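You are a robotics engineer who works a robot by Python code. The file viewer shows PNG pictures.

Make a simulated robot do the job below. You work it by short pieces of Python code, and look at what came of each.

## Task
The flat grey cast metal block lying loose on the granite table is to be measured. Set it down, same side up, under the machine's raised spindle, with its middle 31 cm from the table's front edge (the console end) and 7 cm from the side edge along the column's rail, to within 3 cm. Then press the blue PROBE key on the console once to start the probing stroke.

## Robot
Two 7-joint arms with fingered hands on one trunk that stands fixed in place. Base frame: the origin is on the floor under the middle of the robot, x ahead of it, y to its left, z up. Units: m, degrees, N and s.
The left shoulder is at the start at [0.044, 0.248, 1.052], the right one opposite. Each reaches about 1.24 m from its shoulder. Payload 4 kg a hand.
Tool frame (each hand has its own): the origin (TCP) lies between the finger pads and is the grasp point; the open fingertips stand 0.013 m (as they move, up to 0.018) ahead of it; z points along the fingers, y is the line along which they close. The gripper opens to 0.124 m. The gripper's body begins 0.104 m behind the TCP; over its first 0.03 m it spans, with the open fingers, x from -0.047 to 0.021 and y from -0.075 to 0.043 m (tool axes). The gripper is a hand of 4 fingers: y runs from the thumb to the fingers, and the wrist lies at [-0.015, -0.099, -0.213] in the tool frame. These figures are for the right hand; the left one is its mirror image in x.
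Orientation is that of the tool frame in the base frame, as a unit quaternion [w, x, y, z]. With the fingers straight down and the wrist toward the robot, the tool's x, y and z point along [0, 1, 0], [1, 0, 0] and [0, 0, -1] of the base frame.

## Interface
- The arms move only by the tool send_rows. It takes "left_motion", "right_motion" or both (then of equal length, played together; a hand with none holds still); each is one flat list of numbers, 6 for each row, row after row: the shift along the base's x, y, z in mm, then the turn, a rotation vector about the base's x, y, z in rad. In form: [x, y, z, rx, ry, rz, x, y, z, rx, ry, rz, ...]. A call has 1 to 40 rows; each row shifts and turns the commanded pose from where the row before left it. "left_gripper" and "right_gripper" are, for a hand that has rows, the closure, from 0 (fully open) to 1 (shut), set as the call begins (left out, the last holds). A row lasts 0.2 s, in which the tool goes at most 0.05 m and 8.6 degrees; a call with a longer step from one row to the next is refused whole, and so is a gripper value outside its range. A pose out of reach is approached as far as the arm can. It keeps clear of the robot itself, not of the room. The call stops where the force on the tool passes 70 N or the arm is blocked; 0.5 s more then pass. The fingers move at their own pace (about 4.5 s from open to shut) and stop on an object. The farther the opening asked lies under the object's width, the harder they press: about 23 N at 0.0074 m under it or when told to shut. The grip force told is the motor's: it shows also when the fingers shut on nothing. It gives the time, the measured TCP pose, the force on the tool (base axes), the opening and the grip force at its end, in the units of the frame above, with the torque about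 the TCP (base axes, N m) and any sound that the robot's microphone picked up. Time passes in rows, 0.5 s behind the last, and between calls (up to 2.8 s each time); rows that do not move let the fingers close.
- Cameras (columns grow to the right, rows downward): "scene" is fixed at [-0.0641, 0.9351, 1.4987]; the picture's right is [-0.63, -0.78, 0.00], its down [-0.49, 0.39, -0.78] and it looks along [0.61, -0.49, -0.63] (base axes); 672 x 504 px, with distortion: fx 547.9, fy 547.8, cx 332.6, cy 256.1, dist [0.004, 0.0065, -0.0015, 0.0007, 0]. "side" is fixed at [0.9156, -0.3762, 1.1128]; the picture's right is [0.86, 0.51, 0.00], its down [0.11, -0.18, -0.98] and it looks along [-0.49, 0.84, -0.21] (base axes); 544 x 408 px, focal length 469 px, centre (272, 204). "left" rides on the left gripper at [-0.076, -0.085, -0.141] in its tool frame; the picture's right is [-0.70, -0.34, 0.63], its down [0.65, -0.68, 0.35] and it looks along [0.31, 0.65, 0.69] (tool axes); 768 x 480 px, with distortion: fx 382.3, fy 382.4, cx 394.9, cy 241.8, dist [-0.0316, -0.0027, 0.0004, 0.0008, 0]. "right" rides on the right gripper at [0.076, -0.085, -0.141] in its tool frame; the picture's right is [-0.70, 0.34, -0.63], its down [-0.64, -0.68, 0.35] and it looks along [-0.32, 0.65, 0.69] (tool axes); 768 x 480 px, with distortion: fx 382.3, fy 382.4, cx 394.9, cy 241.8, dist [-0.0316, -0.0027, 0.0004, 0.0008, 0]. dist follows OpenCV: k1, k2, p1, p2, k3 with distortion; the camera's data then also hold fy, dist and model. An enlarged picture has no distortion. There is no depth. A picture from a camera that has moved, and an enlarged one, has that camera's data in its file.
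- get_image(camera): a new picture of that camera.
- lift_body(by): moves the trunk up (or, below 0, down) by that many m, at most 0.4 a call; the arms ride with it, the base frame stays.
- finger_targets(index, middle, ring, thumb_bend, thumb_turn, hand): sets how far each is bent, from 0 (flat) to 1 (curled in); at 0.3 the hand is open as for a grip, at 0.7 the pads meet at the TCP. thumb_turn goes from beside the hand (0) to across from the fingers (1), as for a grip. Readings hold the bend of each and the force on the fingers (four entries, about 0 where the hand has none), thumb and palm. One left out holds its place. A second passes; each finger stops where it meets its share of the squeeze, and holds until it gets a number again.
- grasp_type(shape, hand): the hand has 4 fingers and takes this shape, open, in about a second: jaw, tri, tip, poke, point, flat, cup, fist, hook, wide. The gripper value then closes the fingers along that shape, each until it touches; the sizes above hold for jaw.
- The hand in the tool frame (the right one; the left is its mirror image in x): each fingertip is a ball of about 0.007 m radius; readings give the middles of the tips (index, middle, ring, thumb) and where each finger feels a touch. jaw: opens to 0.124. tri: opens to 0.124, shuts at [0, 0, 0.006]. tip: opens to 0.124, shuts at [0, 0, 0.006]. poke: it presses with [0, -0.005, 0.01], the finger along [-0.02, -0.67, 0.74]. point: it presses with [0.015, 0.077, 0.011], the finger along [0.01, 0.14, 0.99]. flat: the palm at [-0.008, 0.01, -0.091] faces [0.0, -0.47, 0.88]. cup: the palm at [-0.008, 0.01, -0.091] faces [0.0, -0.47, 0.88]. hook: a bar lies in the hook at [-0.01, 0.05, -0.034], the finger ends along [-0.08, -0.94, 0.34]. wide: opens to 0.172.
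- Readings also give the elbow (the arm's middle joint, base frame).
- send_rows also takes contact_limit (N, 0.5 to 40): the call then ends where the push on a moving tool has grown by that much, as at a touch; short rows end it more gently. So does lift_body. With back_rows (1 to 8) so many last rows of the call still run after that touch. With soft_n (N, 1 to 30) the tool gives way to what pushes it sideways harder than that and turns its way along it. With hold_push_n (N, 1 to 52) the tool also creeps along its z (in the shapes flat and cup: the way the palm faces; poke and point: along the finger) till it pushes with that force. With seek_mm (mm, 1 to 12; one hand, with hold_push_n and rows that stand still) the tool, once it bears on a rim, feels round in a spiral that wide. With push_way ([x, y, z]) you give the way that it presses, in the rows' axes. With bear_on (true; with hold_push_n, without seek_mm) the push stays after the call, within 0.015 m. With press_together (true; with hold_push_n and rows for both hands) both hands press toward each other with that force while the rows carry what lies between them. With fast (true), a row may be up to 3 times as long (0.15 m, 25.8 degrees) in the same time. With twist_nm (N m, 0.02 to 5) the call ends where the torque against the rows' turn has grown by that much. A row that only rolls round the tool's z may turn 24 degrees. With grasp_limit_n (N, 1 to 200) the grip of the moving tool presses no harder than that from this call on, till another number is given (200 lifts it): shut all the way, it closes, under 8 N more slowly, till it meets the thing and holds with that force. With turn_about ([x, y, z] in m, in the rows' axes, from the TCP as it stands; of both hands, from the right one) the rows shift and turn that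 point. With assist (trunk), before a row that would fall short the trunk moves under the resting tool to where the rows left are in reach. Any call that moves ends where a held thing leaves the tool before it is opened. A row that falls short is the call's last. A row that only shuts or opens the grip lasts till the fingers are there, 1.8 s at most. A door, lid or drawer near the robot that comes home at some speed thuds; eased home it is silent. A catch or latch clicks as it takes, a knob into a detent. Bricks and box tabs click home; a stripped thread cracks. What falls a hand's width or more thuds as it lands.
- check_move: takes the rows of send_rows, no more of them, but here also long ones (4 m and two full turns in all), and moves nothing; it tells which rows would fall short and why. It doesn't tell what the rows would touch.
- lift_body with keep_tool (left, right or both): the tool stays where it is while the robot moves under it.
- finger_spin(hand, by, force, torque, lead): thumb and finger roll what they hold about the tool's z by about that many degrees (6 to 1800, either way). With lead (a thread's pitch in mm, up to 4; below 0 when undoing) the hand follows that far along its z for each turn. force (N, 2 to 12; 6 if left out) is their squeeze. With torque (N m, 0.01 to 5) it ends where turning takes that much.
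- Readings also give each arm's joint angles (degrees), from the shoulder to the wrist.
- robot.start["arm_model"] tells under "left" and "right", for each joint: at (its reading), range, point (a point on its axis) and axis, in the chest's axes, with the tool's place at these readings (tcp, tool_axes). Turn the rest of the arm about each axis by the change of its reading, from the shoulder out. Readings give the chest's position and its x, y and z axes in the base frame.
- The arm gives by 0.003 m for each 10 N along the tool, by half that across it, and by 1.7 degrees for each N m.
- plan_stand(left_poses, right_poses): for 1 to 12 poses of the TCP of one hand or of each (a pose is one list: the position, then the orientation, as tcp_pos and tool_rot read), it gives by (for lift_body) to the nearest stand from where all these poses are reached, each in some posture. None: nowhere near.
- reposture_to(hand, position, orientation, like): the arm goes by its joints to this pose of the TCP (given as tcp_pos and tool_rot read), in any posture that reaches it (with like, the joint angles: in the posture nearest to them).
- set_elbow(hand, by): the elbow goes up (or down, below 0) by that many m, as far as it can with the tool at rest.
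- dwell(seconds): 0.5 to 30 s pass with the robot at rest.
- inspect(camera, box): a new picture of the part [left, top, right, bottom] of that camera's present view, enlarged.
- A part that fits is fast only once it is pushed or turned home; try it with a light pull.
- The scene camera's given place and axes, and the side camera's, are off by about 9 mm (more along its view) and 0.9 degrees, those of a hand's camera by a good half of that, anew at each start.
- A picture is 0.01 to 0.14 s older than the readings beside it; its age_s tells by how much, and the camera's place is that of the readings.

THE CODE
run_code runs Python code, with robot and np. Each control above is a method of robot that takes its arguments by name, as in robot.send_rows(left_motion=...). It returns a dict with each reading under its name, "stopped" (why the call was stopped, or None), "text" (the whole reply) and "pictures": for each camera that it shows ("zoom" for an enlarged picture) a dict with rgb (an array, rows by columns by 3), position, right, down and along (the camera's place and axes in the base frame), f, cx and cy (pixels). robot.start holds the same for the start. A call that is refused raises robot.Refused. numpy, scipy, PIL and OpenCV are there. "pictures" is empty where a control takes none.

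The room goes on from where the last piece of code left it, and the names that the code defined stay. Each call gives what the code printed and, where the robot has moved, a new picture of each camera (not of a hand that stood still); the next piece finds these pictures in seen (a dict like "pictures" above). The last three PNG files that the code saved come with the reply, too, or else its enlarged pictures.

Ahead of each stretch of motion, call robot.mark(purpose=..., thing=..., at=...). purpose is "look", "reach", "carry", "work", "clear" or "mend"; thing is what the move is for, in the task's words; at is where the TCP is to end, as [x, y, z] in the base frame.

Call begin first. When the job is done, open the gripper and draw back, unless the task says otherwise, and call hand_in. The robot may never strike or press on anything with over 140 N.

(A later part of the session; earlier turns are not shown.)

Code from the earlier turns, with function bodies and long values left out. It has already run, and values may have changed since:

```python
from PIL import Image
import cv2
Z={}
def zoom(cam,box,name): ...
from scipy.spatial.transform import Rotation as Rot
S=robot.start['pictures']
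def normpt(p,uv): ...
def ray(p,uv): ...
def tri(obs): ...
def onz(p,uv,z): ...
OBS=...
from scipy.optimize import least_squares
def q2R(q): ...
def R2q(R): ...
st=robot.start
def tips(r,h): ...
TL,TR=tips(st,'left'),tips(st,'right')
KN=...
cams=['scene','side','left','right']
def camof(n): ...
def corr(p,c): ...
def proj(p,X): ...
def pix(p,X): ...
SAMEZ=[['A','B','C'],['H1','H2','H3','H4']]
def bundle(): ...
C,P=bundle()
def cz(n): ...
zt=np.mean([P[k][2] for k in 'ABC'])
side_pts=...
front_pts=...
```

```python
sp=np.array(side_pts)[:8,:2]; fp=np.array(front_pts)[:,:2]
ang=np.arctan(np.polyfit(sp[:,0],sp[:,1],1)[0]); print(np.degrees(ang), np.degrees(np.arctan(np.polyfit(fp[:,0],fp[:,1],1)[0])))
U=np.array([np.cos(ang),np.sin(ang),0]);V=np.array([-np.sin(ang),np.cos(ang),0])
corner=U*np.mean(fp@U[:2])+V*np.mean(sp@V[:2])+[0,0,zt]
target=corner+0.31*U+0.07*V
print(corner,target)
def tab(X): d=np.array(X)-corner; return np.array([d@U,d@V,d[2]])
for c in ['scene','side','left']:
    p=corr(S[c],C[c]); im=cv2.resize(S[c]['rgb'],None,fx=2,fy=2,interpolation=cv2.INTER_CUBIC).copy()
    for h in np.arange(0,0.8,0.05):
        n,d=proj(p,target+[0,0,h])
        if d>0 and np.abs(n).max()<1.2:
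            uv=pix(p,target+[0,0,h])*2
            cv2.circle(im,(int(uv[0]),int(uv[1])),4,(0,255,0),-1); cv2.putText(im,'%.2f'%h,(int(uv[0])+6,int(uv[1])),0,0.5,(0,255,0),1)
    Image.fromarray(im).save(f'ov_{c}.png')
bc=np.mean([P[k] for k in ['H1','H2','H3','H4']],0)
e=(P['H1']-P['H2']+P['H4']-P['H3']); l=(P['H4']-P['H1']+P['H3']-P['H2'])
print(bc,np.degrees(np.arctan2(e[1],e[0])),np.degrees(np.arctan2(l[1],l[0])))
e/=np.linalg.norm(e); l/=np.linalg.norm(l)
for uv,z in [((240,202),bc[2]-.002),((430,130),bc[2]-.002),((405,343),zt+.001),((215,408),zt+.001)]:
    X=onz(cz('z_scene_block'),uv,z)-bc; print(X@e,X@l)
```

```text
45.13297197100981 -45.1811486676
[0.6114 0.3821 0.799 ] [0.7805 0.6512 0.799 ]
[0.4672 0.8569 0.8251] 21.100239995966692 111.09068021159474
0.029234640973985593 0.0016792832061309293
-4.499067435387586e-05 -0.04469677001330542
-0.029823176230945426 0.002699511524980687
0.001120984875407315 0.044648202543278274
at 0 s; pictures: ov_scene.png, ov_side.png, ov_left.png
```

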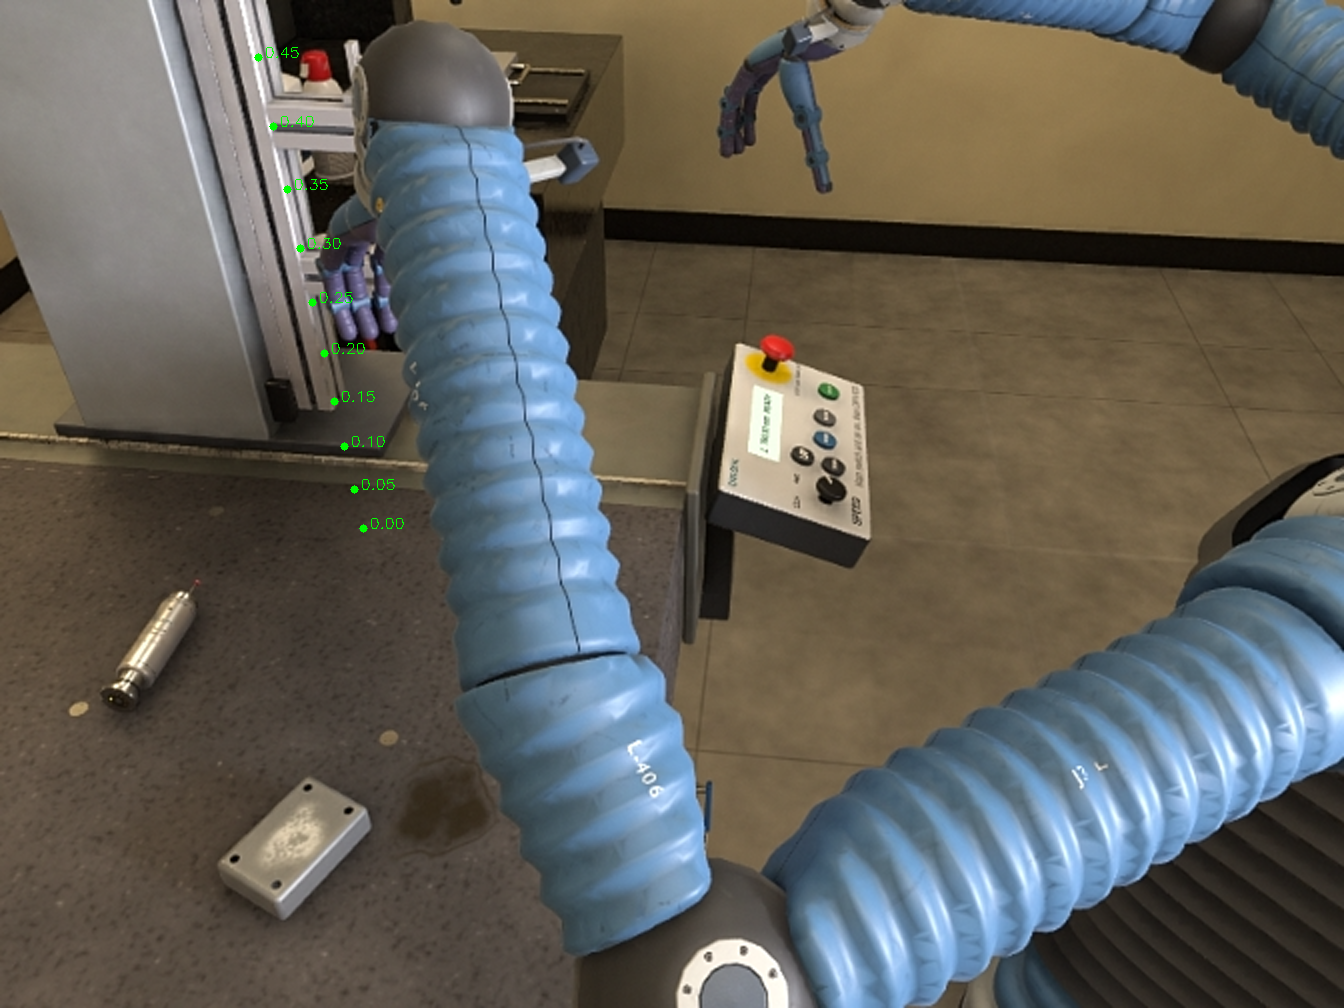

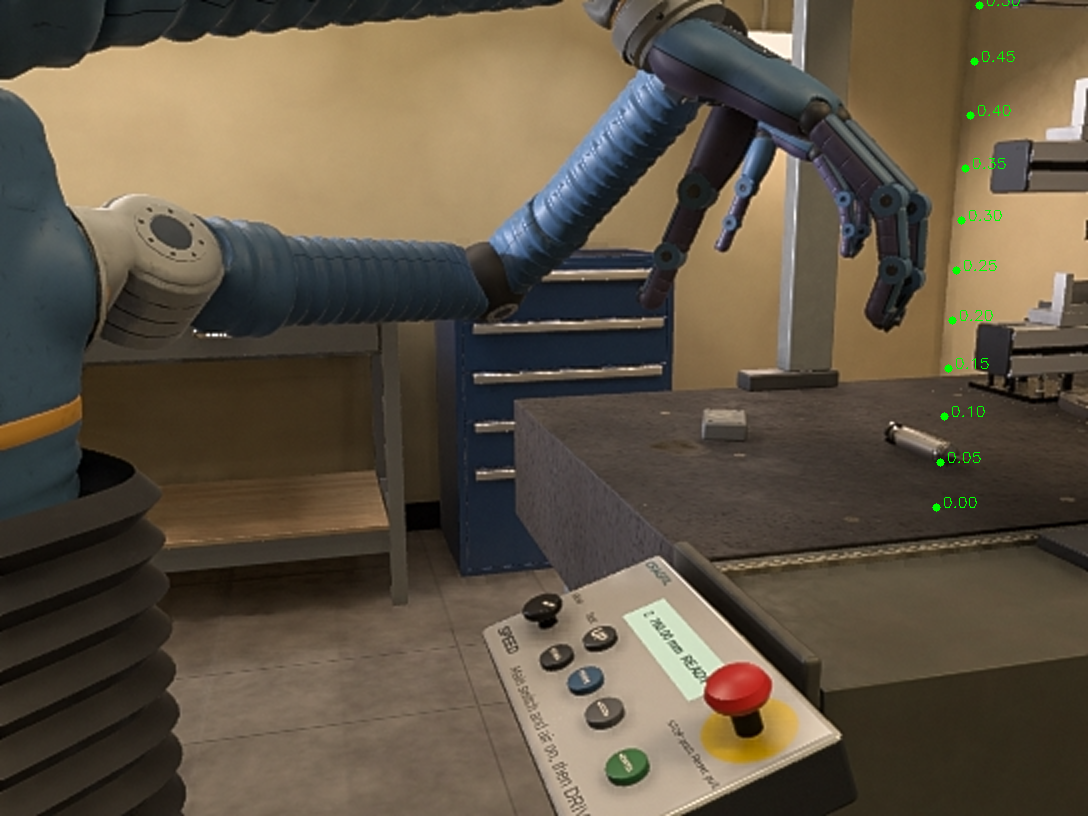

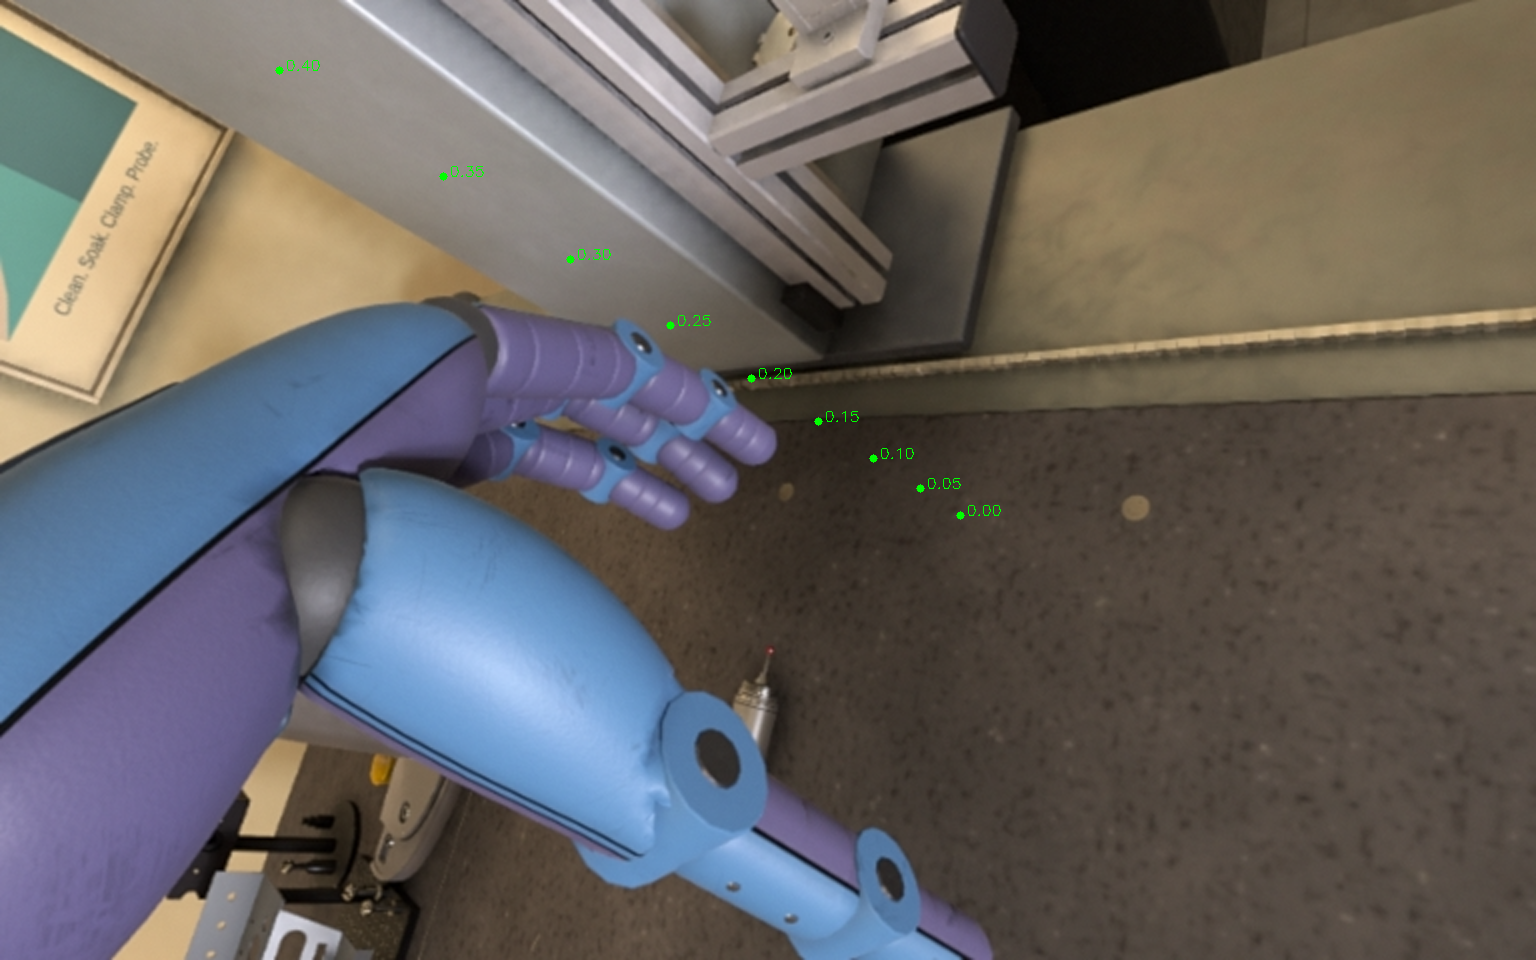

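```python
X,er=tri([(corr(S['left'],C['left']),(987/2,50/2)),(corr(S['side'],C['side']),(991/2,350/2))]); print('rack end',X,tab(X),er)
print('ruby',tab(P['ruby']),'probe tail',tab(onz(cz('z_scene_probe'),(187,408),zt+.016)),'block',tab(bc))
R0=np.array([[0,1,0],[1,0,0],[0,0,-1.]]).T
def Ryaw(d): return Rot.from_euler('z',d,degrees=True).as_matrix()@R0
def rows_from(ps,Rs):
    out=[]
    for i in range(1,len(ps)):
        out+=list((ps[i]-ps[i-1])*1000)+list(Rot.from_matrix(Rs[i]@Rs[i-1].T).as_rotvec())
    return [float(v) for v in out]
from math import comb
def bez(ctrl,Ra,Rb,n,rot_end=1.0,rot_start=0.0):
    ctrl=np.array(ctrl,float);k=len(ctrl)-1
    t=np.linspace(0,1,400)
    B=sum(comb(k,i)*np.outer((1-t)**(k-i)*t**i,ctrl[i]) for i in range(k+1))
    s=np.concatenate([[0],np.cumsum(np.linalg.norm(np.diff(B,axis=0),axis=1))]); s/=max(s[-1],1e-9)
    tt=np.linspace(0,1,n+1); e=tt*tt*(3-2*tt)
    ps=np.stack([np.interp(e,s,B[:,j]) for j in range(3)],1)
    rv=Rot.from_matrix(Rb@Ra.T).as_rotvec()
    tr=np.clip((tt-rot_start)/(rot_end-rot_start),0,1); er=tr*tr*(3-2*tr)
    Rs=[Rot.from_rotvec(rv*a).as_matrix()@Ra for a in er]
    return ps,Rs
pL=np.array(st['left_tcp_pos']);RL=q2R(st['left_tool_rot'])
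Rg=Ryaw(21.1)
pg=np.array([bc[0],bc[1],zt+0.022])-0.004*Rg[:,0]
pre=pg+[0,0,0.07]
ps,Rs=bez([pL,pre+[0.01,-0.02,0.12],pre],RL,Rg,12,0.9)
rows1=rows_from(ps,Rs)
ps2,Rs2=bez([pre,pg],Rg,Rg,4)
Rp=Ryaw(45.1); pp=target+[0,0,0.022]-0.004*Rp[:,0]
ps3,Rs3=bez([pg,pg+[0,0,.13],pp+[0,0,.13],pp],Rg,Rp,18)
r=robot.check_move(left_motion=rows1+rows_from(ps2,Rs2)+rows_from(ps3,Rs3))
print(r)
```

```text
rack end [0.8336 0.4817 0.9938] [ 0.2273 -0.0872  0.1949] [0.0012, 0.0012]
ruby [0.428  0.1803 0.0148] probe tail [0.4277 0.3238 0.016 ] block [0.2348 0.4372 0.0261]
{'stopped': None, 'text': 'every row is in reach\nleft fingertips at the last pose, as now bent (base frame): [[0.837, 0.69, 0.819], [0.825, 0.702, 0.818], [0.814, 0.714, 0.823], [0.734, 0.598, 0.822]]', 'every row is in reach': '', 'left fingertips at the last pose, as now bent (base frame)': [[0.837, 0.69, 0.819], [0.825, 0.702, 0.818], [0.814, 0.714, 0.823], [0.734, 0.598, 0.822]], 'pictures': {}}
at 0 s; pictures: scene, side
```

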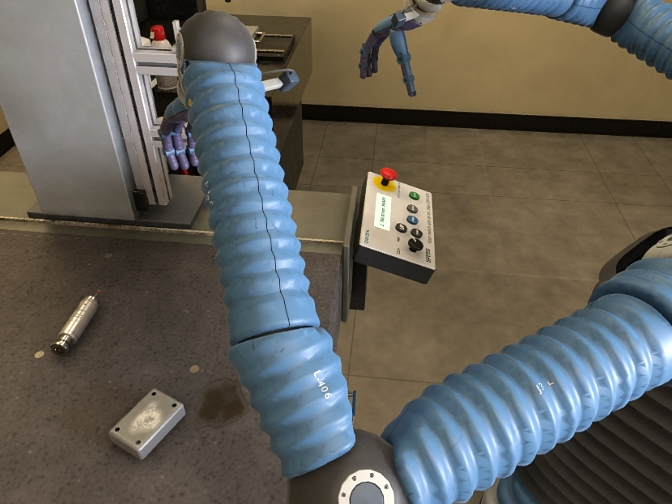

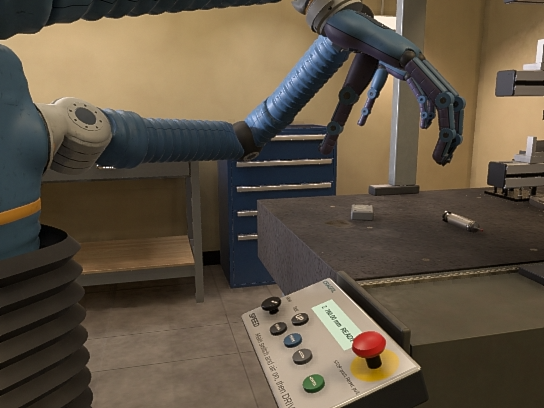

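```python
AM=st['arm_model']
def fk(h,q,r=st):
    m=AM[h];R=np.eye(3);t=np.zeros(3);pts=[]
    for i in range(7):
        a=np.array(m['axis'][i]);p=np.array(m['point'][i])
        pts.append(R@p+t)
        Ri=Rot.from_rotvec(a/np.linalg.norm(a)*np.radians(q[i]-m['at'][i])).as_matrix()
        t=R@(p-Ri@p)+t;R=R@Ri
    Cx=np.array(r['chest axes']).T;cp=np.array(r['chest position'])
    return Cx@(R@np.array(m['tcp'])+t)+cp, Cx@R@np.array(m['tool_axes']).T, np.array(pts)@Cx.T+cp
def ik(h,q0,p,R,r=st,w=0.002):
    lo,hi=np.array(AM[h]['range']).T
    def f(q):
        a,b,_=fk(h,q,r); return np.concatenate([(a-p)*100,Rot.from_matrix(b@R.T).as_rotvec()*30,(q-q0)*w])
    s=least_squares(f,np.clip(q0,lo+.01,hi-.01),bounds=(lo,hi)); return s.x,np.linalg.norm(s.fun[:6])
q=np.array(st['left_joint angles']);print(fk('left',q))
for p_,R_ in list(zip(ps,Rs))+list(zip(ps2,Rs2))+list(zip(ps3,Rs3)):
    q,er=ik('left',q,p_,R_); el=fk('left',q)[2][3]; print(p_,q.round(0),el,tab(el),round(er,3))
```

```text
(array([0.6003, 0.6334, 1.0796]), array([[-0.0011,  1.    ,  0.0039],
       [ 1.    ,  0.001 ,  0.0033],
       [ 0.0032,  0.004 , -1.    ]]), array([[0.0431, 0.1628, 1.0523],
       [0.043 , 0.2481, 1.0523],
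       [0.0586, 0.4023, 1.0343],
       [0.1251, 0.7614, 1.0132],
       [0.2536, 0.7483, 1.1041],
       [0.5004, 0.6476, 1.2925],
       [0.5337, 0.6478, 1.2488]]))
[0.6062 0.6388 1.0717] [ 50.  81.  -7. 106.  80. -90.  17.] [0.1273 0.7608 1.01  ] [-0.0731  0.6103  0.211 ] 0.0
[0.6028 0.644  1.07  ] [ 48.  82.  -6. 106.  81. -88.  17.] [0.1162 0.7631 1.0182] [-0.0793  0.6198  0.2192] 0.0
[0.5933 0.6584 1.0653] [ 38.  81.   6. 107.  79. -90.  17.] [0.1113 0.7625 1.0019] [-0.0833  0.6228  0.203 ] 0.001
[0.5792 0.68   1.0574] [ 31.  77.  16. 107.  75. -95.  16.] [0.1153 0.7567 0.9637] [-0.0845  0.6159  0.1647] 0.0
[0.5617 0.7068 1.0463] [ 26.  73.  25. 107.  71. -99.  14.] [0.1143 0.7495 0.9288] [-0.0903  0.6115  0.1298] 0.0
[0.5423 0.7365 1.0317] [  22.   69.   32.  106.   68. -101.   11.] [0.1093 0.7414 0.8974] [-0.0995  0.6094  0.0984] 0.0
[0.5226 0.767  1.0132] [  18.   66.   38.  106.   64. -103.    9.] [0.1014 0.7327 0.8692] [-0.1113  0.6088  0.0702] 0.0
[0.5042 0.7956 0.9909] [  15.   63.   42.  106.   60. -104.    7.] [0.0916 0.7233 0.8437] [-0.1248  0.6092  0.0447] 0.0
[0.4889 0.8197 0.9654] [  13.   60.   46.  105.   57. -103.    5.] [0.0811 0.7135 0.8206] [-0.1392  0.6097  0.0216] 0.0
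[0.478  0.8372 0.9386] [  10.   58.   48.  105.   55. -102.    3.] [0.0713 0.7036 0.8004] [-0.1532  0.6097  0.0014] 0.0
[0.4718 0.8474 0.9144] [   9.   56.   50.  105.   53. -101.    2.] [0.0634 0.6947 0.7841] [-0.1651  0.6089 -0.0149] 0.0
[0.4693 0.852  0.8973] [   8.   55.   50.  104.   52. -100.    1.] [0.0584 0.6883 0.7736] [-0.1731  0.608  -0.0254] 0.0
[0.4687 0.8532 0.891 ] [   7.   54.   50.  104.   52. -100.    1.] [0.0567 0.686  0.7698] [-0.176   0.6076 -0.0292] 0.0
[0.4687 0.8532 0.891 ] [   7.   54.   50.  104.   52. -100.    1.] [0.0567 0.686  0.7698] [-0.176   0.6076 -0.0292] 0.0
[0.4687 0.8532 0.8801] [  7.  53.  50. 105.  51. -99.   0.] [0.054  0.6818 0.7633] [-0.1809  0.6065 -0.0357] 0.0
[0.4687 0.8532 0.856 ] [  6.  51.  50. 105.  50. -98.  -0.] [0.048  0.6724 0.7495] [-0.1917  0.6042 -0.0495] 0.0
[0.4687 0.8532 0.8319] [  5.  50.  50. 105.  49. -96.  -1.] [0.042  0.663  0.7367] [-0.2027  0.6018 -0.0623] 0.0
[0.4687 0.8532 0.821 ] [  5.  49.  50. 105.  49. -95.  -2.] [0.0392 0.6586 0.7311] [-0.2077  0.6007 -0.0679] 0.0
[0.4687 0.8532 0.821 ] [  5.  49.  50. 105.  49. -95.  -2.] [0.0392 0.6586 0.7311] [-0.2077  0.6007 -0.0679] 0.0
[0.4688 0.8531 0.8251] [  5.  49.  50. 105.  49. -95.  -1.] [0.0403 0.6602 0.7331] [-0.2058  0.601  -0.0659] 0.0
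[0.4703 0.8521 0.8367] [  5.  50.  50. 105.  49. -96.  -0.] [0.044  0.6648 0.7391] [-0.2     0.6016 -0.0599] 0.0
[0.4762 0.8482 0.8537] [  6.  51.  49. 105.  49. -97.   2.] [0.0511 0.6719 0.7489] [-0.1899  0.6016 -0.0501] 0.0
[0.4891 0.8399 0.8722] [  8.  53.  47. 105.  49. -98.   5.] [0.0619 0.6805 0.7617] [-0.1762  0.6    -0.0373] 0.0
[0.5089 0.827  0.8887] [ 11.  55.  43. 105.  48. -99.   9.] [0.0756 0.6891 0.7763] [-0.1604  0.5964 -0.0227] 0.0
[0.534  0.8106 0.9018] [ 14.  57.  38. 105.  47. -99.  14.] [0.0918 0.697  0.7918] [-0.1434  0.5905 -0.0072] 0.0
[0.5628 0.7919 0.9111] [ 18.  59.  32. 105.  46. -99.  19.] [0.1107 0.7032 0.8073] [-0.1256  0.5815  0.0083] 0.0
[0.5938 0.7717 0.9167] [ 23.  60.  25. 104.  45. -99.  23.] [0.1334 0.7062 0.8206] [-0.1075  0.5675  0.0216] 0.0
[0.626  0.7507 0.9185] [ 29.  60.  17. 103.  42. -99.  28.] [0.1611 0.7038 0.8284] [-0.0897  0.5462  0.0294] 0.0
[0.6582 0.7298 0.9167] [  36.   59.   10.  102.   39. -100.   31.] [0.1921 0.6954 0.8299] [-0.0738  0.5182  0.0309] 0.0
[0.6892 0.7096 0.9111] [  41.   56.    4.  100.   36. -101.   33.] [0.2227 0.6828 0.8275] [-0.0611  0.4876  0.0285] 0.0
[0.718  0.6909 0.9018] [  45.   54.   -0.   98.   32. -101.   36.] [0.2496 0.6683 0.8233] [-0.0524  0.4584  0.0243] 0.0
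[0.7431 0.6745 0.8887] [  47.   52.   -4.   96.   29. -101.   38.] [0.2709 0.6541 0.8178] [-0.0475  0.4332  0.0188] 0.0
[0.7629 0.6616 0.8722] [  48.   50.   -6.   95.   27. -101.   39.] [0.2853 0.6417 0.8111] [-0.0461  0.4143  0.0121] 0.0
[0.7758 0.6533 0.8537] [  49.   48.   -7.   94.   25. -100.   41.] [0.2921 0.6327 0.8036] [-0.0477  0.4031  0.0046] 0.0
[0.7817 0.6494 0.8367] [ 48.  47.  -8.  93.  23. -99.  42.] [0.2926 0.6276 0.7966] [-0.0509  0.3992 -0.0024] 0.0
[0.7832 0.6484 0.8251] [ 47.  47.  -8.  93.  23. -98.  43.] [0.2907 0.6255 0.7916] [-0.0537  0.3991 -0.0074] 0.0
[0.7834 0.6483 0.821 ] [ 47.  47.  -8.  93.  23. -98.  43.] [0.2896 0.625  0.7899] [-0.0549  0.3995 -0.0091] 0.0
at 0 s; pictures: none, as the robot has not moved
```

```python
def show(r,h):
    print('stopped',r['stopped'],'t',r['time_s'])
    for k in ['tcp_pos','tool_rot','contact_force','moment','width','finger_force','finger forces','fingertips','joint angles','elbow']:
        print(' ',k,r.get(h+'_'+k))
    print('  elbow in table axes',tab(r[h+'_elbow']),'chest',r['chest position'])
    for k in r:
        if k not in st and k!='pictures': print('  *',k,r[k])
robot.mark(purpose='reach',thing='flat grey cast metal block',at=[float(v) for v in pg])
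r=robot.send_rows(left_motion=rows1,left_gripper=0.25)
show(r,'left')
```

```text
stopped None t 3.8
  tcp_pos [0.4683, 0.8516, 0.8929]
  tool_rot [0.003, 0.567, 0.824, -0.002]
  contact_force [-0.8, 0.1, 0.2]
  moment [0.0, -0.01, 0.02]
  width 0.0925
  finger_force 0.0
  finger forces [0.0, 0.1, 0.0, 0.0, 0.0, 0.1]
  fingertips [[-0.0081, 0.0534, 0.0053], [0.0083, 0.0542, 0.0054], [0.0248, 0.0534, 0.0001], [0.0003, -0.0556, 0.0037]]
  joint angles [4.9, 55.4, 51.5, 105.5, 54.0, -99.1, 2.4]
  elbow [0.0465, 0.6977, 0.7824]
  elbow in table axes [-0.1749  0.6231 -0.0166] chest [0.0093, 0.0053, 1.058]
  * left joints allow a turn about the tool's z of [120.0, -80.0]
at 4 s; pictures: scene, left, side
```

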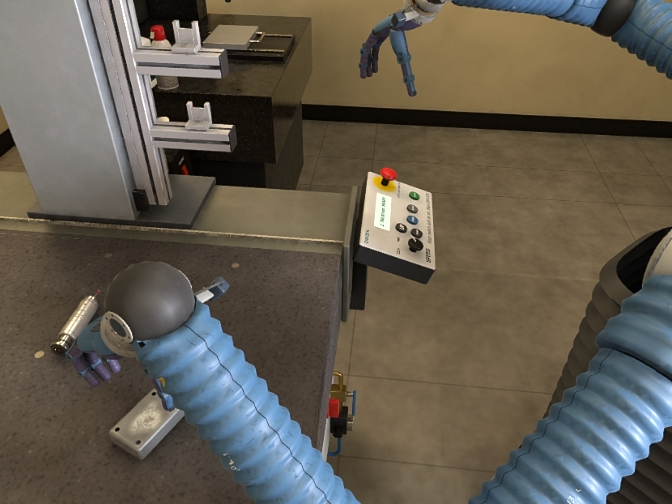

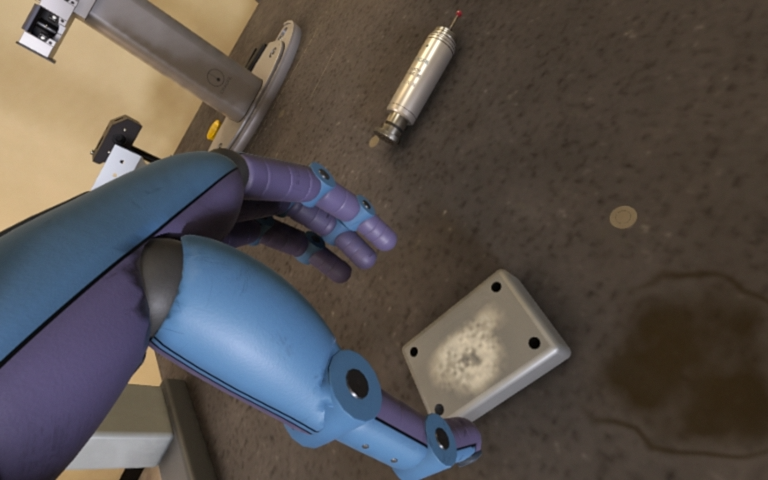

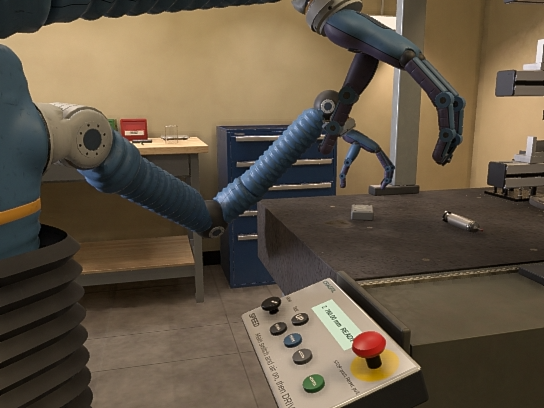

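```python
r1=r
zoom('left',[385,190,655,430],'z_left_block')
zoom('left',[340,0,500,160],'z_left_probe2')
zoom('scene',[190,220,370,420],'z_scene_corner2')
def clear(h,q,r):
    pts=fk(h,q,r)[2]
    seg=np.concatenate([np.linspace(pts[1],pts[3],20),np.linspace(pts[3],pts[5],30)])
    T=np.array([tab(x) for x in seg])
    return np.min(np.hypot(np.maximum(-T[:,0],0),np.maximum(T[:,2],0)))
def raise_elbow(h,q0,p,R,dz,r):
    lo,hi=np.array(AM[h]['range']).T
    z0=fk(h,q0,r)[2][3][2];q=q0
    for d in np.linspace(0,dz,8):
        qq=q.copy()
        def f(q):
            a,b,pts=fk(h,q,r); return np.concatenate([(a-p)*100,Rot.from_matrix(b@R.T).as_rotvec()*30,[(pts[3][2]-z0-d)*20],(q-qq)*.002])
        q=least_squares(f,q,bounds=(lo,hi)).x
    return q
for dz in [0,0.12,0.2,0.26,0.32]:
    q=raise_elbow('left',np.array(r1['left_joint angles']),pre,Rg,dz,r1); out=[]
    print(dz,q.round(0))
    for p_,R_ in list(zip(ps2,Rs2))+list(zip(ps3,Rs3)):
        q,er=ik('left',q,p_,R_,r1); out.append(clear('left',q,r1))
    print('  ',np.round(out,2),q.round(0),tab(fk('left',q,r1)[2][3]))
```

```text
z_left_block (480, 768, 3) {'position': array([0.4172, 0.7508, 1.0337]), 'right': array([-0.0672, -0.7737, -0.6299]), 'down': array([-0.8661,  0.3586, -0.3483]), 'along': array([ 0.4954,  0.5222, -0.6943]), 'f': 748.5, 'cx': 133.3, 'cy': 103.0, 'age_s': 0.02}
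z_left_probe2 (480, 768, 3) {'position': array([0.4172, 0.7508, 1.0337]), 'right': array([-0.0672, -0.7737, -0.6299]), 'down': array([-0.8661,  0.3586, -0.3483]), 'along': array([ 0.4954,  0.5222, -0.6943]), 'f': 1119.5, 'cx': 309.4, 'cy': 719.9, 'age_s': 0.02}
z_scene_corner2 (506, 672, 3) {'position': array([-0.0641,  0.9351,  1.4987]), 'right': array([-0.627, -0.779,  0.   ]), 'down': array([-0.4894,  0.3939, -0.7781]), 'along': array([ 0.6061, -0.4878, -0.6282]), 'f': 1383.5, 'cx': 468.9, 'cy': 91.0, 'age_s': 0.055}
0 [  4.  55.  51. 105.  54. -98.   2.]
   [0.11 0.11 0.1  0.09 0.09 0.09 0.09 0.1  0.1  0.11 0.11 0.11 0.11 0.11 0.1  0.09 0.08 0.06 0.06 0.05 0.04 0.04 0.04 0.04] [ 47.  49. -11.  93.  25. -97.  46.] [-0.0499  0.4137  0.0048]
0.12 [-29.  66.  64. 105.  68. -80.  12.]
   [0.19 0.19 0.18 0.17 0.16 0.16 0.17 0.17 0.18 0.19 0.2  0.21 0.23 0.24 0.27 0.29 0.31 0.32 0.3  0.29 0.27 0.25 0.24 0.24] [-49. 113.  46.  93.  64. -63.  79.] [-0.0161  0.4888  0.3532]
0.2 [-54.  69.  79. 105.  75. -70.  16.]
   [0.24 0.24 0.23 0.22 0.21 0.21 0.21 0.22 0.23 0.24 0.25 0.25 0.26 0.27 0.27 0.28 0.29 0.29 0.3  0.29 0.27 0.25 0.24 0.24] [-66. 109.  69.  93.  59. -70.  75.] [-0.0132  0.5031  0.2939]
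0.26 [-66.  70.  86. 105.  77. -65.  17.]
   [0.26 0.26 0.25 0.23 0.22 0.22 0.23 0.23 0.24 0.25 0.26 0.27 0.27 0.27 0.28 0.28 0.28 0.28 0.29 0.29 0.27 0.25 0.24 0.24] [-66. 109.  69.  93.  59. -70.  75.] [-0.0132  0.5031  0.2939]
0.32 [-66.  70.  86. 104.  77. -65.  17.]
   [0.26 0.26 0.25 0.23 0.22 0.22 0.23 0.23 0.24 0.25 0.26 0.27 0.27 0.27 0.28 0.28 0.28 0.28 0.29 0.29 0.27 0.25 0.24 0.24] [-66. 109.  69.  93.  59. -70.  75.] [-0.0132  0.5031  0.2939]
at 4 s; pictures: z_left_block.png, z_left_probe2.png, z_scene_corner2.png
```

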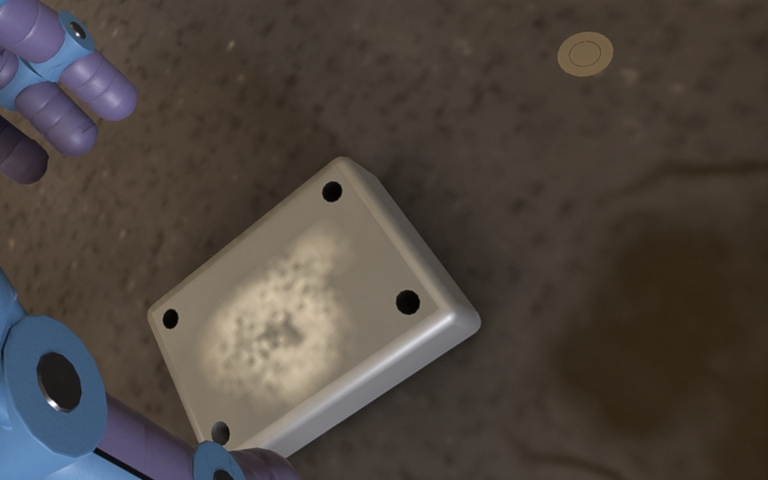

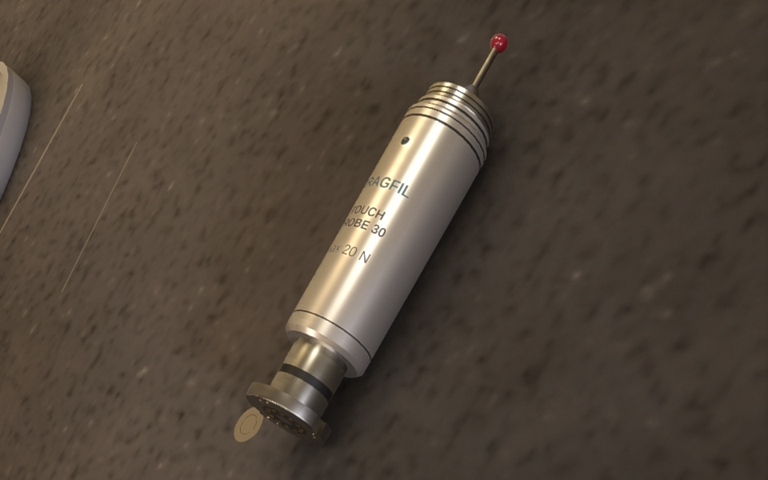

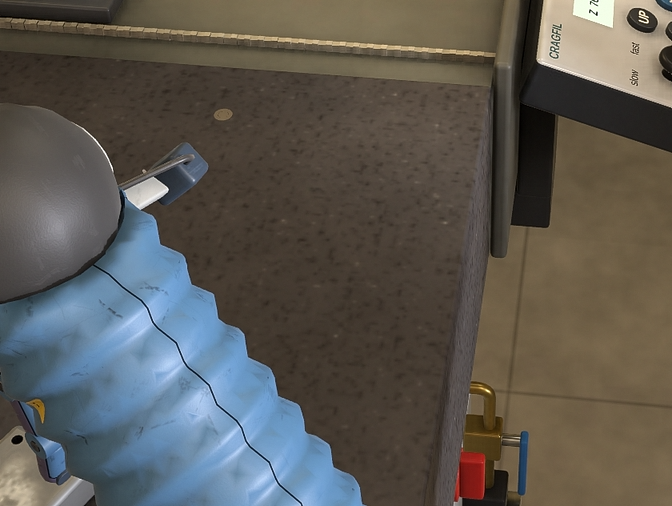

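```python
OBS['H1'].append(('z_left_block',(332,191)));OBS['H2'].append(('z_left_block',(407.5,302)));OBS['H4'].append(('z_left_block',(170,318.5)));OBS['H3'].append(('z_left_block',(220,433)))
OBS['A'].append(('z_left_block',(585,54)));OBS['ruby'].append(('z_left_probe2',(499,42.5)));OBS['C'].append(('z_scene_corner2',(223,114.5)))
OBS['D']=[('z_scene_probe',(131,420)),('z_left_probe2',(248.5,424))]
SAMEZ[0].append('D')
C,P=bundle()
for dz in [0.03,0.05,0.07,0.09]:
    q=raise_elbow('left',np.array(r1['left_joint angles']),pre,Rg,dz,r1); out=[];Q=[]
    print(dz,q.round(0))
    for p_,R_ in list(zip(ps2,Rs2))+list(zip(ps3,Rs3)):
        q,er=ik('left',q,p_,R_,r1); out.append(clear('left',q,r1));Q.append(q)
    print('  ',np.round(out,2),q.round(0),tab(fk('left',q,r1)[2][3]),np.abs(np.diff(Q,axis=0)).max())
```

```text
cost 40.49322346112493 80 max 2.069196331515431
scene [-6.9878  3.0252  4.9833] [ 0.1797 -0.0674 -0.2971]
side [-2.8849 -2.054  -0.3025] [ 0.203  -0.5702  0.2073]
left [ 2.8132  1.6407 -2.8866] [0.0546 0.1968 0.1411]
right [-4.6836 -1.5009  9.0343] [ 0.1136 -0.0137 -0.1986]
H1 [0.5005 0.8296 0.8254] [0.8103 0.8112 1.1034]
H2 [0.4631 0.8153 0.8254] [0.7635 0.7883 1.113 ]
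H3 [0.438  0.8807 0.8253] [0.7802 0.9143 1.1261]
H4 [0.4754 0.8951 0.8253] [0.8217 0.9479 1.1193]
A [0.5273 0.7539 0.7996] [0.8036 0.771  1.0062]
B [0.8988 0.7534 0.7996] [1.4257 1.2218 1.0145]
C [0.7128 0.5678 0.7996] [1.0158 0.9345 0.9987]
ruby [0.7862 0.8105 0.8146] [1.2501 0.9836 1.0803]
drives [0.6923 0.0852 0.7844] [1.0233 1.2181 1.2265]
probe [0.6217 0.1628 0.7859] [1.062  1.3234 1.188 ]
datum [0.6532 0.131  0.7857] [1.0749 1.3441 1.2025]
d_tr [0.7302 0.1741 0.8076] [1.2084 1.2466 1.6272]
d_br [0.7057 0.1502 0.7981] [0.9937 1.1229 1.1452]
d_bl [0.6096 0.2474 0.7971] [1.0229 1.2444 1.1246]
d_tl [0.6343 0.2704 0.8081] [1.0103 1.2119 1.0795]
D [0.7132 0.9391 0.7996] [1.4876 1.2433 1.0404]
0.03 [ -4.  59.  53. 105.  58. -93.   6.]
   [0.13 0.13 0.12 0.11 0.11 0.11 0.11 0.11 0.12 0.13 0.13 0.14 0.15 0.16 0.18 0.15 0.12 0.1  0.08 0.07 0.07 0.06 0.06 0.06] [ 50.  55. -19.  93.  31. -94.  51.] [-0.039   0.4443  0.042 ] 15.951316771322823
0.05 [ -9.  61.  55. 105.  61. -90.   7.]
   [0.15 0.14 0.13 0.12 0.12 0.12 0.12 0.13 0.13 0.14 0.15 0.16 0.17 0.2  0.25 0.31 0.33 0.32 0.3  0.29 0.27 0.25 0.24 0.24] [-39. 119.  29.  93.  69. -56.  83.] [-0.0226  0.4638  0.4104] 9.336365463417536
0.07 [-14.  63.  57. 105.  63. -87.   9.]
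   [0.16 0.16 0.15 0.14 0.13 0.13 0.13 0.14 0.15 0.16 0.16 0.18 0.19 0.22 0.26 0.3  0.33 0.32 0.3  0.29 0.27 0.25 0.24 0.24] [-41. 117.  34.  93.  67. -58.  82.] [-0.0203  0.4725  0.3935] 7.689717103660918
0.09 [-20.  64.  59. 105.  65. -84.  10.]
   [0.18 0.17 0.16 0.15 0.14 0.14 0.15 0.15 0.16 0.17 0.18 0.19 0.21 0.23 0.26 0.3  0.32 0.32 0.3  0.29 0.27 0.25 0.24 0.24] [-44. 116.  38.  93.  66. -60.  81.] [-0.0183  0.4799  0.3771] 7.0410123517252
at 4 s; pictures: none, as the robot has not moved
```

```python
zt=np.mean([P[k][2] for k in 'ABCD'])
bc=np.mean([P[k] for k in ['H1','H2','H3','H4']],0)
pg=np.array([bc[0],bc[1],zt+0.020])-0.004*Rg[:,0]+0.001*Rg[:,1]
robot.mark(purpose='reach',thing='flat grey cast metal block',at=[float(v) for v in pg])
r=robot.set_elbow(hand='left',by=0.10)
show(r,'left')
def cur(r,h): return np.array(r[h+'_tcp_pos']),q2R(r[h+'_tool_rot'])
p_,R_=cur(r,'left')
if r['stopped'] is None and np.linalg.norm(p_-pre)<0.006:
    ps,Rs=bez([p_,pg+[0,0,0.04],pg],Rg,Rg,6)
    r=robot.send_rows(left_motion=rows_from(ps,Rs))
    show(r,'left'); print(pg)
```

```text
stopped None t 5.5
  tcp_pos [0.4684, 0.8514, 0.893]
  tool_rot [0.002, 0.567, 0.823, -0.003]
  contact_force [-0.7, 0.0, -0.1]
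  moment [0.0, 0.01, 0.04]
  width 0.0925
  finger_force 0.1
  finger forces [0.0, 0.0, 0.1, 0.0, 0.0, 0.1]
  fingertips [[-0.0081, 0.0534, 0.0053], [0.0083, 0.0542, 0.0054], [0.0248, 0.0534, 0.0001], [0.0003, -0.0556, 0.0037]]
  joint angles [-20.7, 64.3, 60.7, 105.5, 65.8, -84.7, 10.7]
  elbow [-0.0381, 0.7313, 0.8736]
  elbow in table axes [-0.2107  0.7067  0.0746] chest [0.0089, 0.0055, 1.058]
stopped None t 7.0
  tcp_pos [0.4718, 0.8514, 0.82]
  tool_rot [0.003, 0.567, 0.824, -0.002]
  contact_force [0.5, -0.4, -0.4]
  moment [0.0, 0.02, 0.0]
  width 0.0925
  finger_force 0.0
  finger forces [0.1, 0.0, 0.0, 0.0, 0.1, 0.0]
  fingertips [[-0.0081, 0.0534, 0.0053], [0.0083, 0.0542, 0.0054], [0.0248, 0.0534, 0.0001], [0.0003, -0.0556, 0.0037]]
  joint angles [-22.0, 60.8, 56.1, 105.5, 63.1, -78.6, 10.0]
  elbow [-0.0568, 0.7171, 0.848]
  elbow in table axes [-0.234  0.71   0.049] chest [0.009, 0.0055, 1.0576]
  * left joints allow a turn about the tool's z of [180.0, -100.0]
[0.4716 0.8518 0.8196]
at 7 s; pictures: scene, left, side
```

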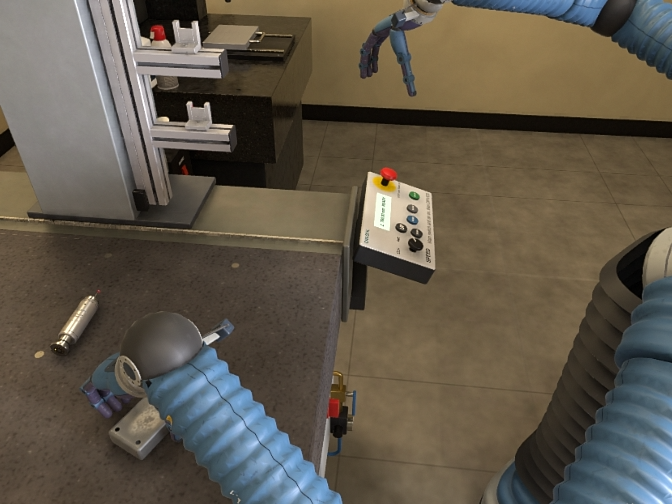

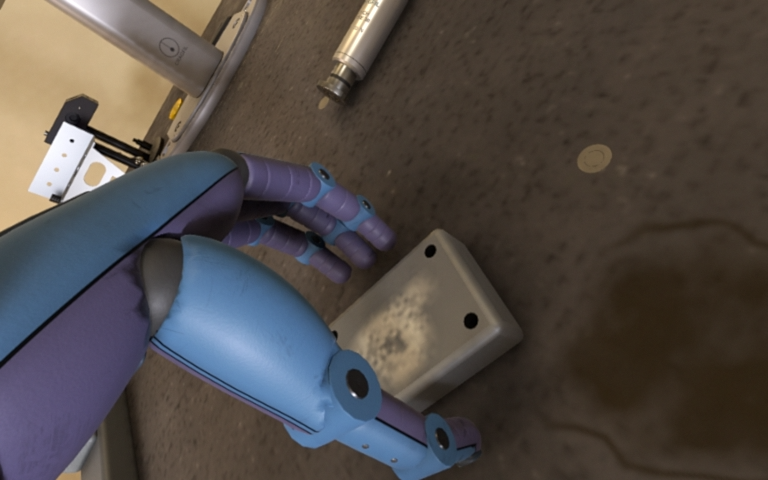

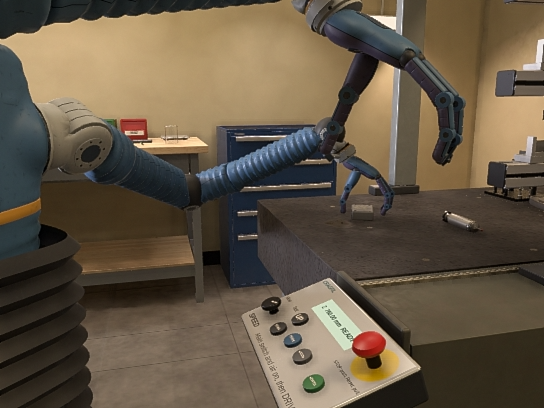

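```python
r=robot.send_rows(left_motion=[0.0]*6,left_gripper=0.7)
show(r,'left'); print(r['text'])
```

```text
stopped None t 8.8
  tcp_pos [0.4715, 0.8526, 0.8215]
  tool_rot [0.002, 0.567, 0.824, -0.003]
  contact_force [-0.5, -1.4, 3.5]
  moment [-0.04, 0.05, 0.03]
  width 0.0621
  finger_force 23.2
  finger forces [12.5, 5.6, 2.8, 0.0, 21.8, 0.1]
  fingertips [[-0.0078, 0.0344, 0.0051], [0.0088, 0.0348, 0.0054], [0.026, 0.0342, 0.0], [0.0005, -0.0419, 0.0063]]
  joint angles [-22.0, 60.9, 56.1, 105.4, 63.2, -78.7, 10.1]
  elbow [-0.0568, 0.7171, 0.848]
  elbow in table axes [-0.234  0.71   0.049] chest [0.0088, 0.0052, 1.0576]
  * left_mean force [-0.48, -0.29, 0.9]
  * left_touch [[-0.0078, 0.0305, 0.0058], [0.0092, 0.0292, 0.0041], [0.0253, 0.0294, 0.0008], [-0.0013, -0.0303, -0.0045]]
  * right_mean force [0.18, -0.08, -0.04]
  * left joints allow a turn about the tool's z of [180.0, -100.0]
time_s: 8.8
left_tcp_pos: [0.4715, 0.8526, 0.8215]
left_tool_rot: [0.002, 0.567, 0.824, -0.003]
left_contact_force: [-0.5, -1.4, 3.5]
left_mean force: [-0.48, -0.29, 0.9]
left_moment: [-0.04, 0.05, 0.03]
left_width: 0.0621
left_finger_force: 23.2
left_shape: jaw
left_bend: [0.52, 0.52, 0.53, 0.48, 1.0]
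left_finger forces: [12.5, 5.6, 2.8, 0.0, 21.8, 0.1]
left_fingertips: [[-0.0078, 0.0344, 0.0051], [0.0088, 0.0348, 0.0054], [0.026, 0.0342, 0.0], [0.0005, -0.0419, 0.0063]]
left_touch: [[-0.0078, 0.0305, 0.0058], [0.0092, 0.0292, 0.0041], [0.0253, 0.0294, 0.0008], [-0.0013, -0.0303, -0.0045]]
left_joint angles: [-22.0, 60.9, 56.1, 105.4, 63.2, -78.7, 10.1]
left_elbow: [-0.0568, 0.7171, 0.848]
right_tcp_pos: [0.7432, 0.1494, 1.0607]
right_tool_rot: [0.0, 0.707, 0.708, -0.002]
right_contact_force: [-0.1, 0.4, 1.1]
right_mean force: [0.18, -0.08, -0.04]
right_moment: [0.01, 0.0, -0.01]
right_width: 0.1238
right_finger_force: 0.1
right_shape: jaw
right_bend: [0.3, 0.3, 0.3, 0.3, 0.98]
right_finger forces: [0.1, 0.0, 0.0, 0.1, 0.0, 0.0]
right_fingertips: [[0.0075, 0.0688, 0.0047], [-0.009, 0.069, 0.0052], [-0.0265, 0.07, 0.0004], [-0.0009, -0.0686, 0.0003]]
right_joint angles: [112.1, 13.0, -79.9, 93.1, -113.5, 95.0, -103.1]
right_elbow: [0.5467, -0.3287, 1.1708]
left joints allow a turn about the tool's z of: [180.0, -100.0]
trunk travel left (down, up): [-0.216, 0.261]
chest position: [0.0088, 0.0052, 1.0576]
chest axes: [[0.986, -0.0007, -0.1669], [0.0, 1.0, -0.0044], [0.1669, 0.0044, 0.986]]
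at 9 s; pictures: scene, left, side
```

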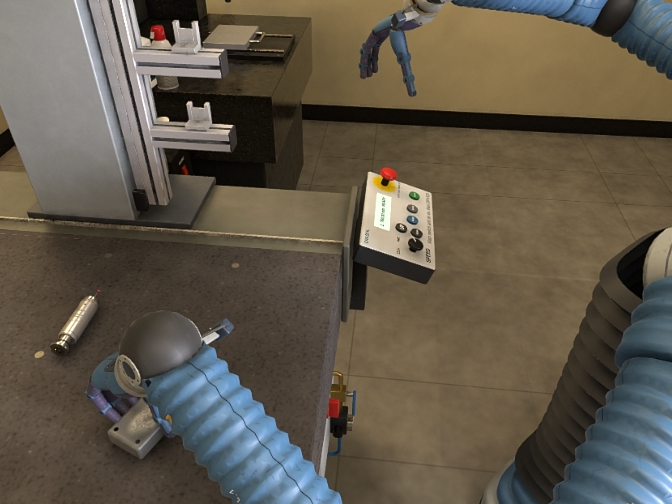

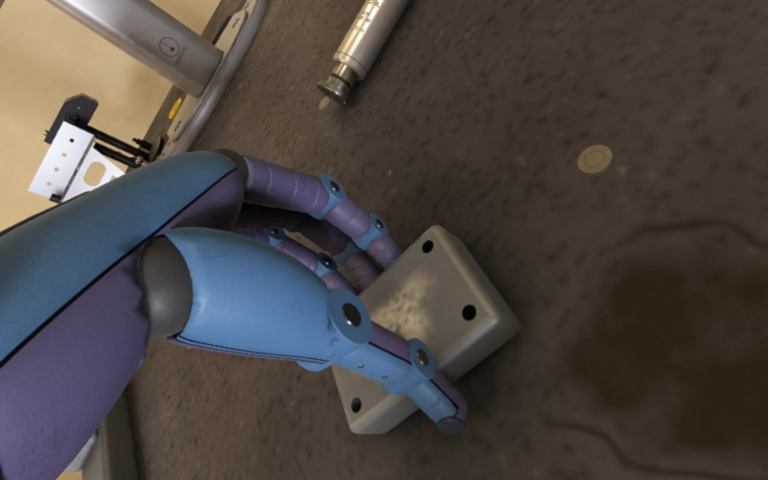

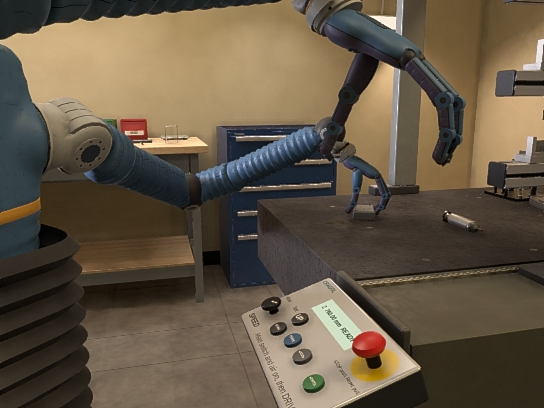

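```python
rg=r
zoom('left',[320,215,540,445],'z_left_held0')
target[2]=zt
pp=target+[0,0,0.020]-0.004*Rp[:,0]
robot.mark(purpose='carry',thing='flat grey cast metal block',at=[float(v) for v in pp])
dirn=(pp-pg)/np.linalg.norm(pp-pg)
pl=pg+[0,0,0.03]+0.004*dirn
ps,Rs=bez([pg,pg+[0,0,0.02],pl],Rg,Rg,4)
r=robot.send_rows(left_motion=rows_from(ps,Rs))
show(r,'left')
zoom('left',[320,215,540,445],'z_left_held1')
zoom('side',[325,170,405,230],'z_side_held1')
```

```text
z_left_held0 (480, 768, 3) {'position': array([0.4198, 0.7527, 0.9629]), 'right': array([-0.0669, -0.7754, -0.6279]), 'down': array([-0.8669,  0.3567, -0.3482]), 'along': array([ 0.494 ,  0.521 , -0.6961]), 'f': 788.3, 'cx': 310.6, 'cy': 55.4, 'age_s': 0.024}
stopped None t 10.3
  tcp_pos [0.4743, 0.8492, 0.8501]
  tool_rot [0.002, 0.567, 0.824, -0.002]
  contact_force [0.2, -1.1, 0.3]
  moment [0.01, 0.0, -0.02]
  width 0.025
  finger_force 0.1
  finger forces [0.1, 0.1, 0.0, 0.0, 0.1, 0.0]
  fingertips [[-0.0079, 0.0145, 0.0026], [0.0088, 0.0166, 0.004], [0.0265, 0.0272, -0.0002], [0.0003, -0.0184, 0.0078]]
  joint angles [-21.2, 62.3, 57.6, 105.7, 64.1, -81.1, 10.6]
  elbow [-0.0501, 0.7254, 0.8581]
  elbow in table axes [-0.2234  0.7111  0.0591] chest [0.0091, 0.0056, 1.0575]
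  * left joints allow a turn about the tool's z of [130.0, -90.0]
z_left_held1 (480, 768, 3) {'position': array([0.4216, 0.7506, 0.9912]), 'right': array([-0.0666, -0.7742, -0.6294]), 'down': array([-0.8664,  0.3577, -0.3483]), 'along': array([ 0.4948,  0.5221, -0.6946]), 'f': 788.3, 'cx': 310.6, 'cy': 55.4, 'age_s': 0.035}
z_side_held1 (408, 544, 3) {'position': array([ 0.9156, -0.3762,  1.1128]), 'right': array([0.8626, 0.5059, 0.    ]), 'down': array([ 0.1083, -0.1846, -0.9768]), 'along': array([-0.4942,  0.8426, -0.214 ]), 'f': 3188.0, 'cx': -360.4, 'cy': 231.2, 'age_s': 0.099}
at 11 s; pictures: scene, left, side, z_left_held0.png, z_left_held1.png, z_side_held1.png
```

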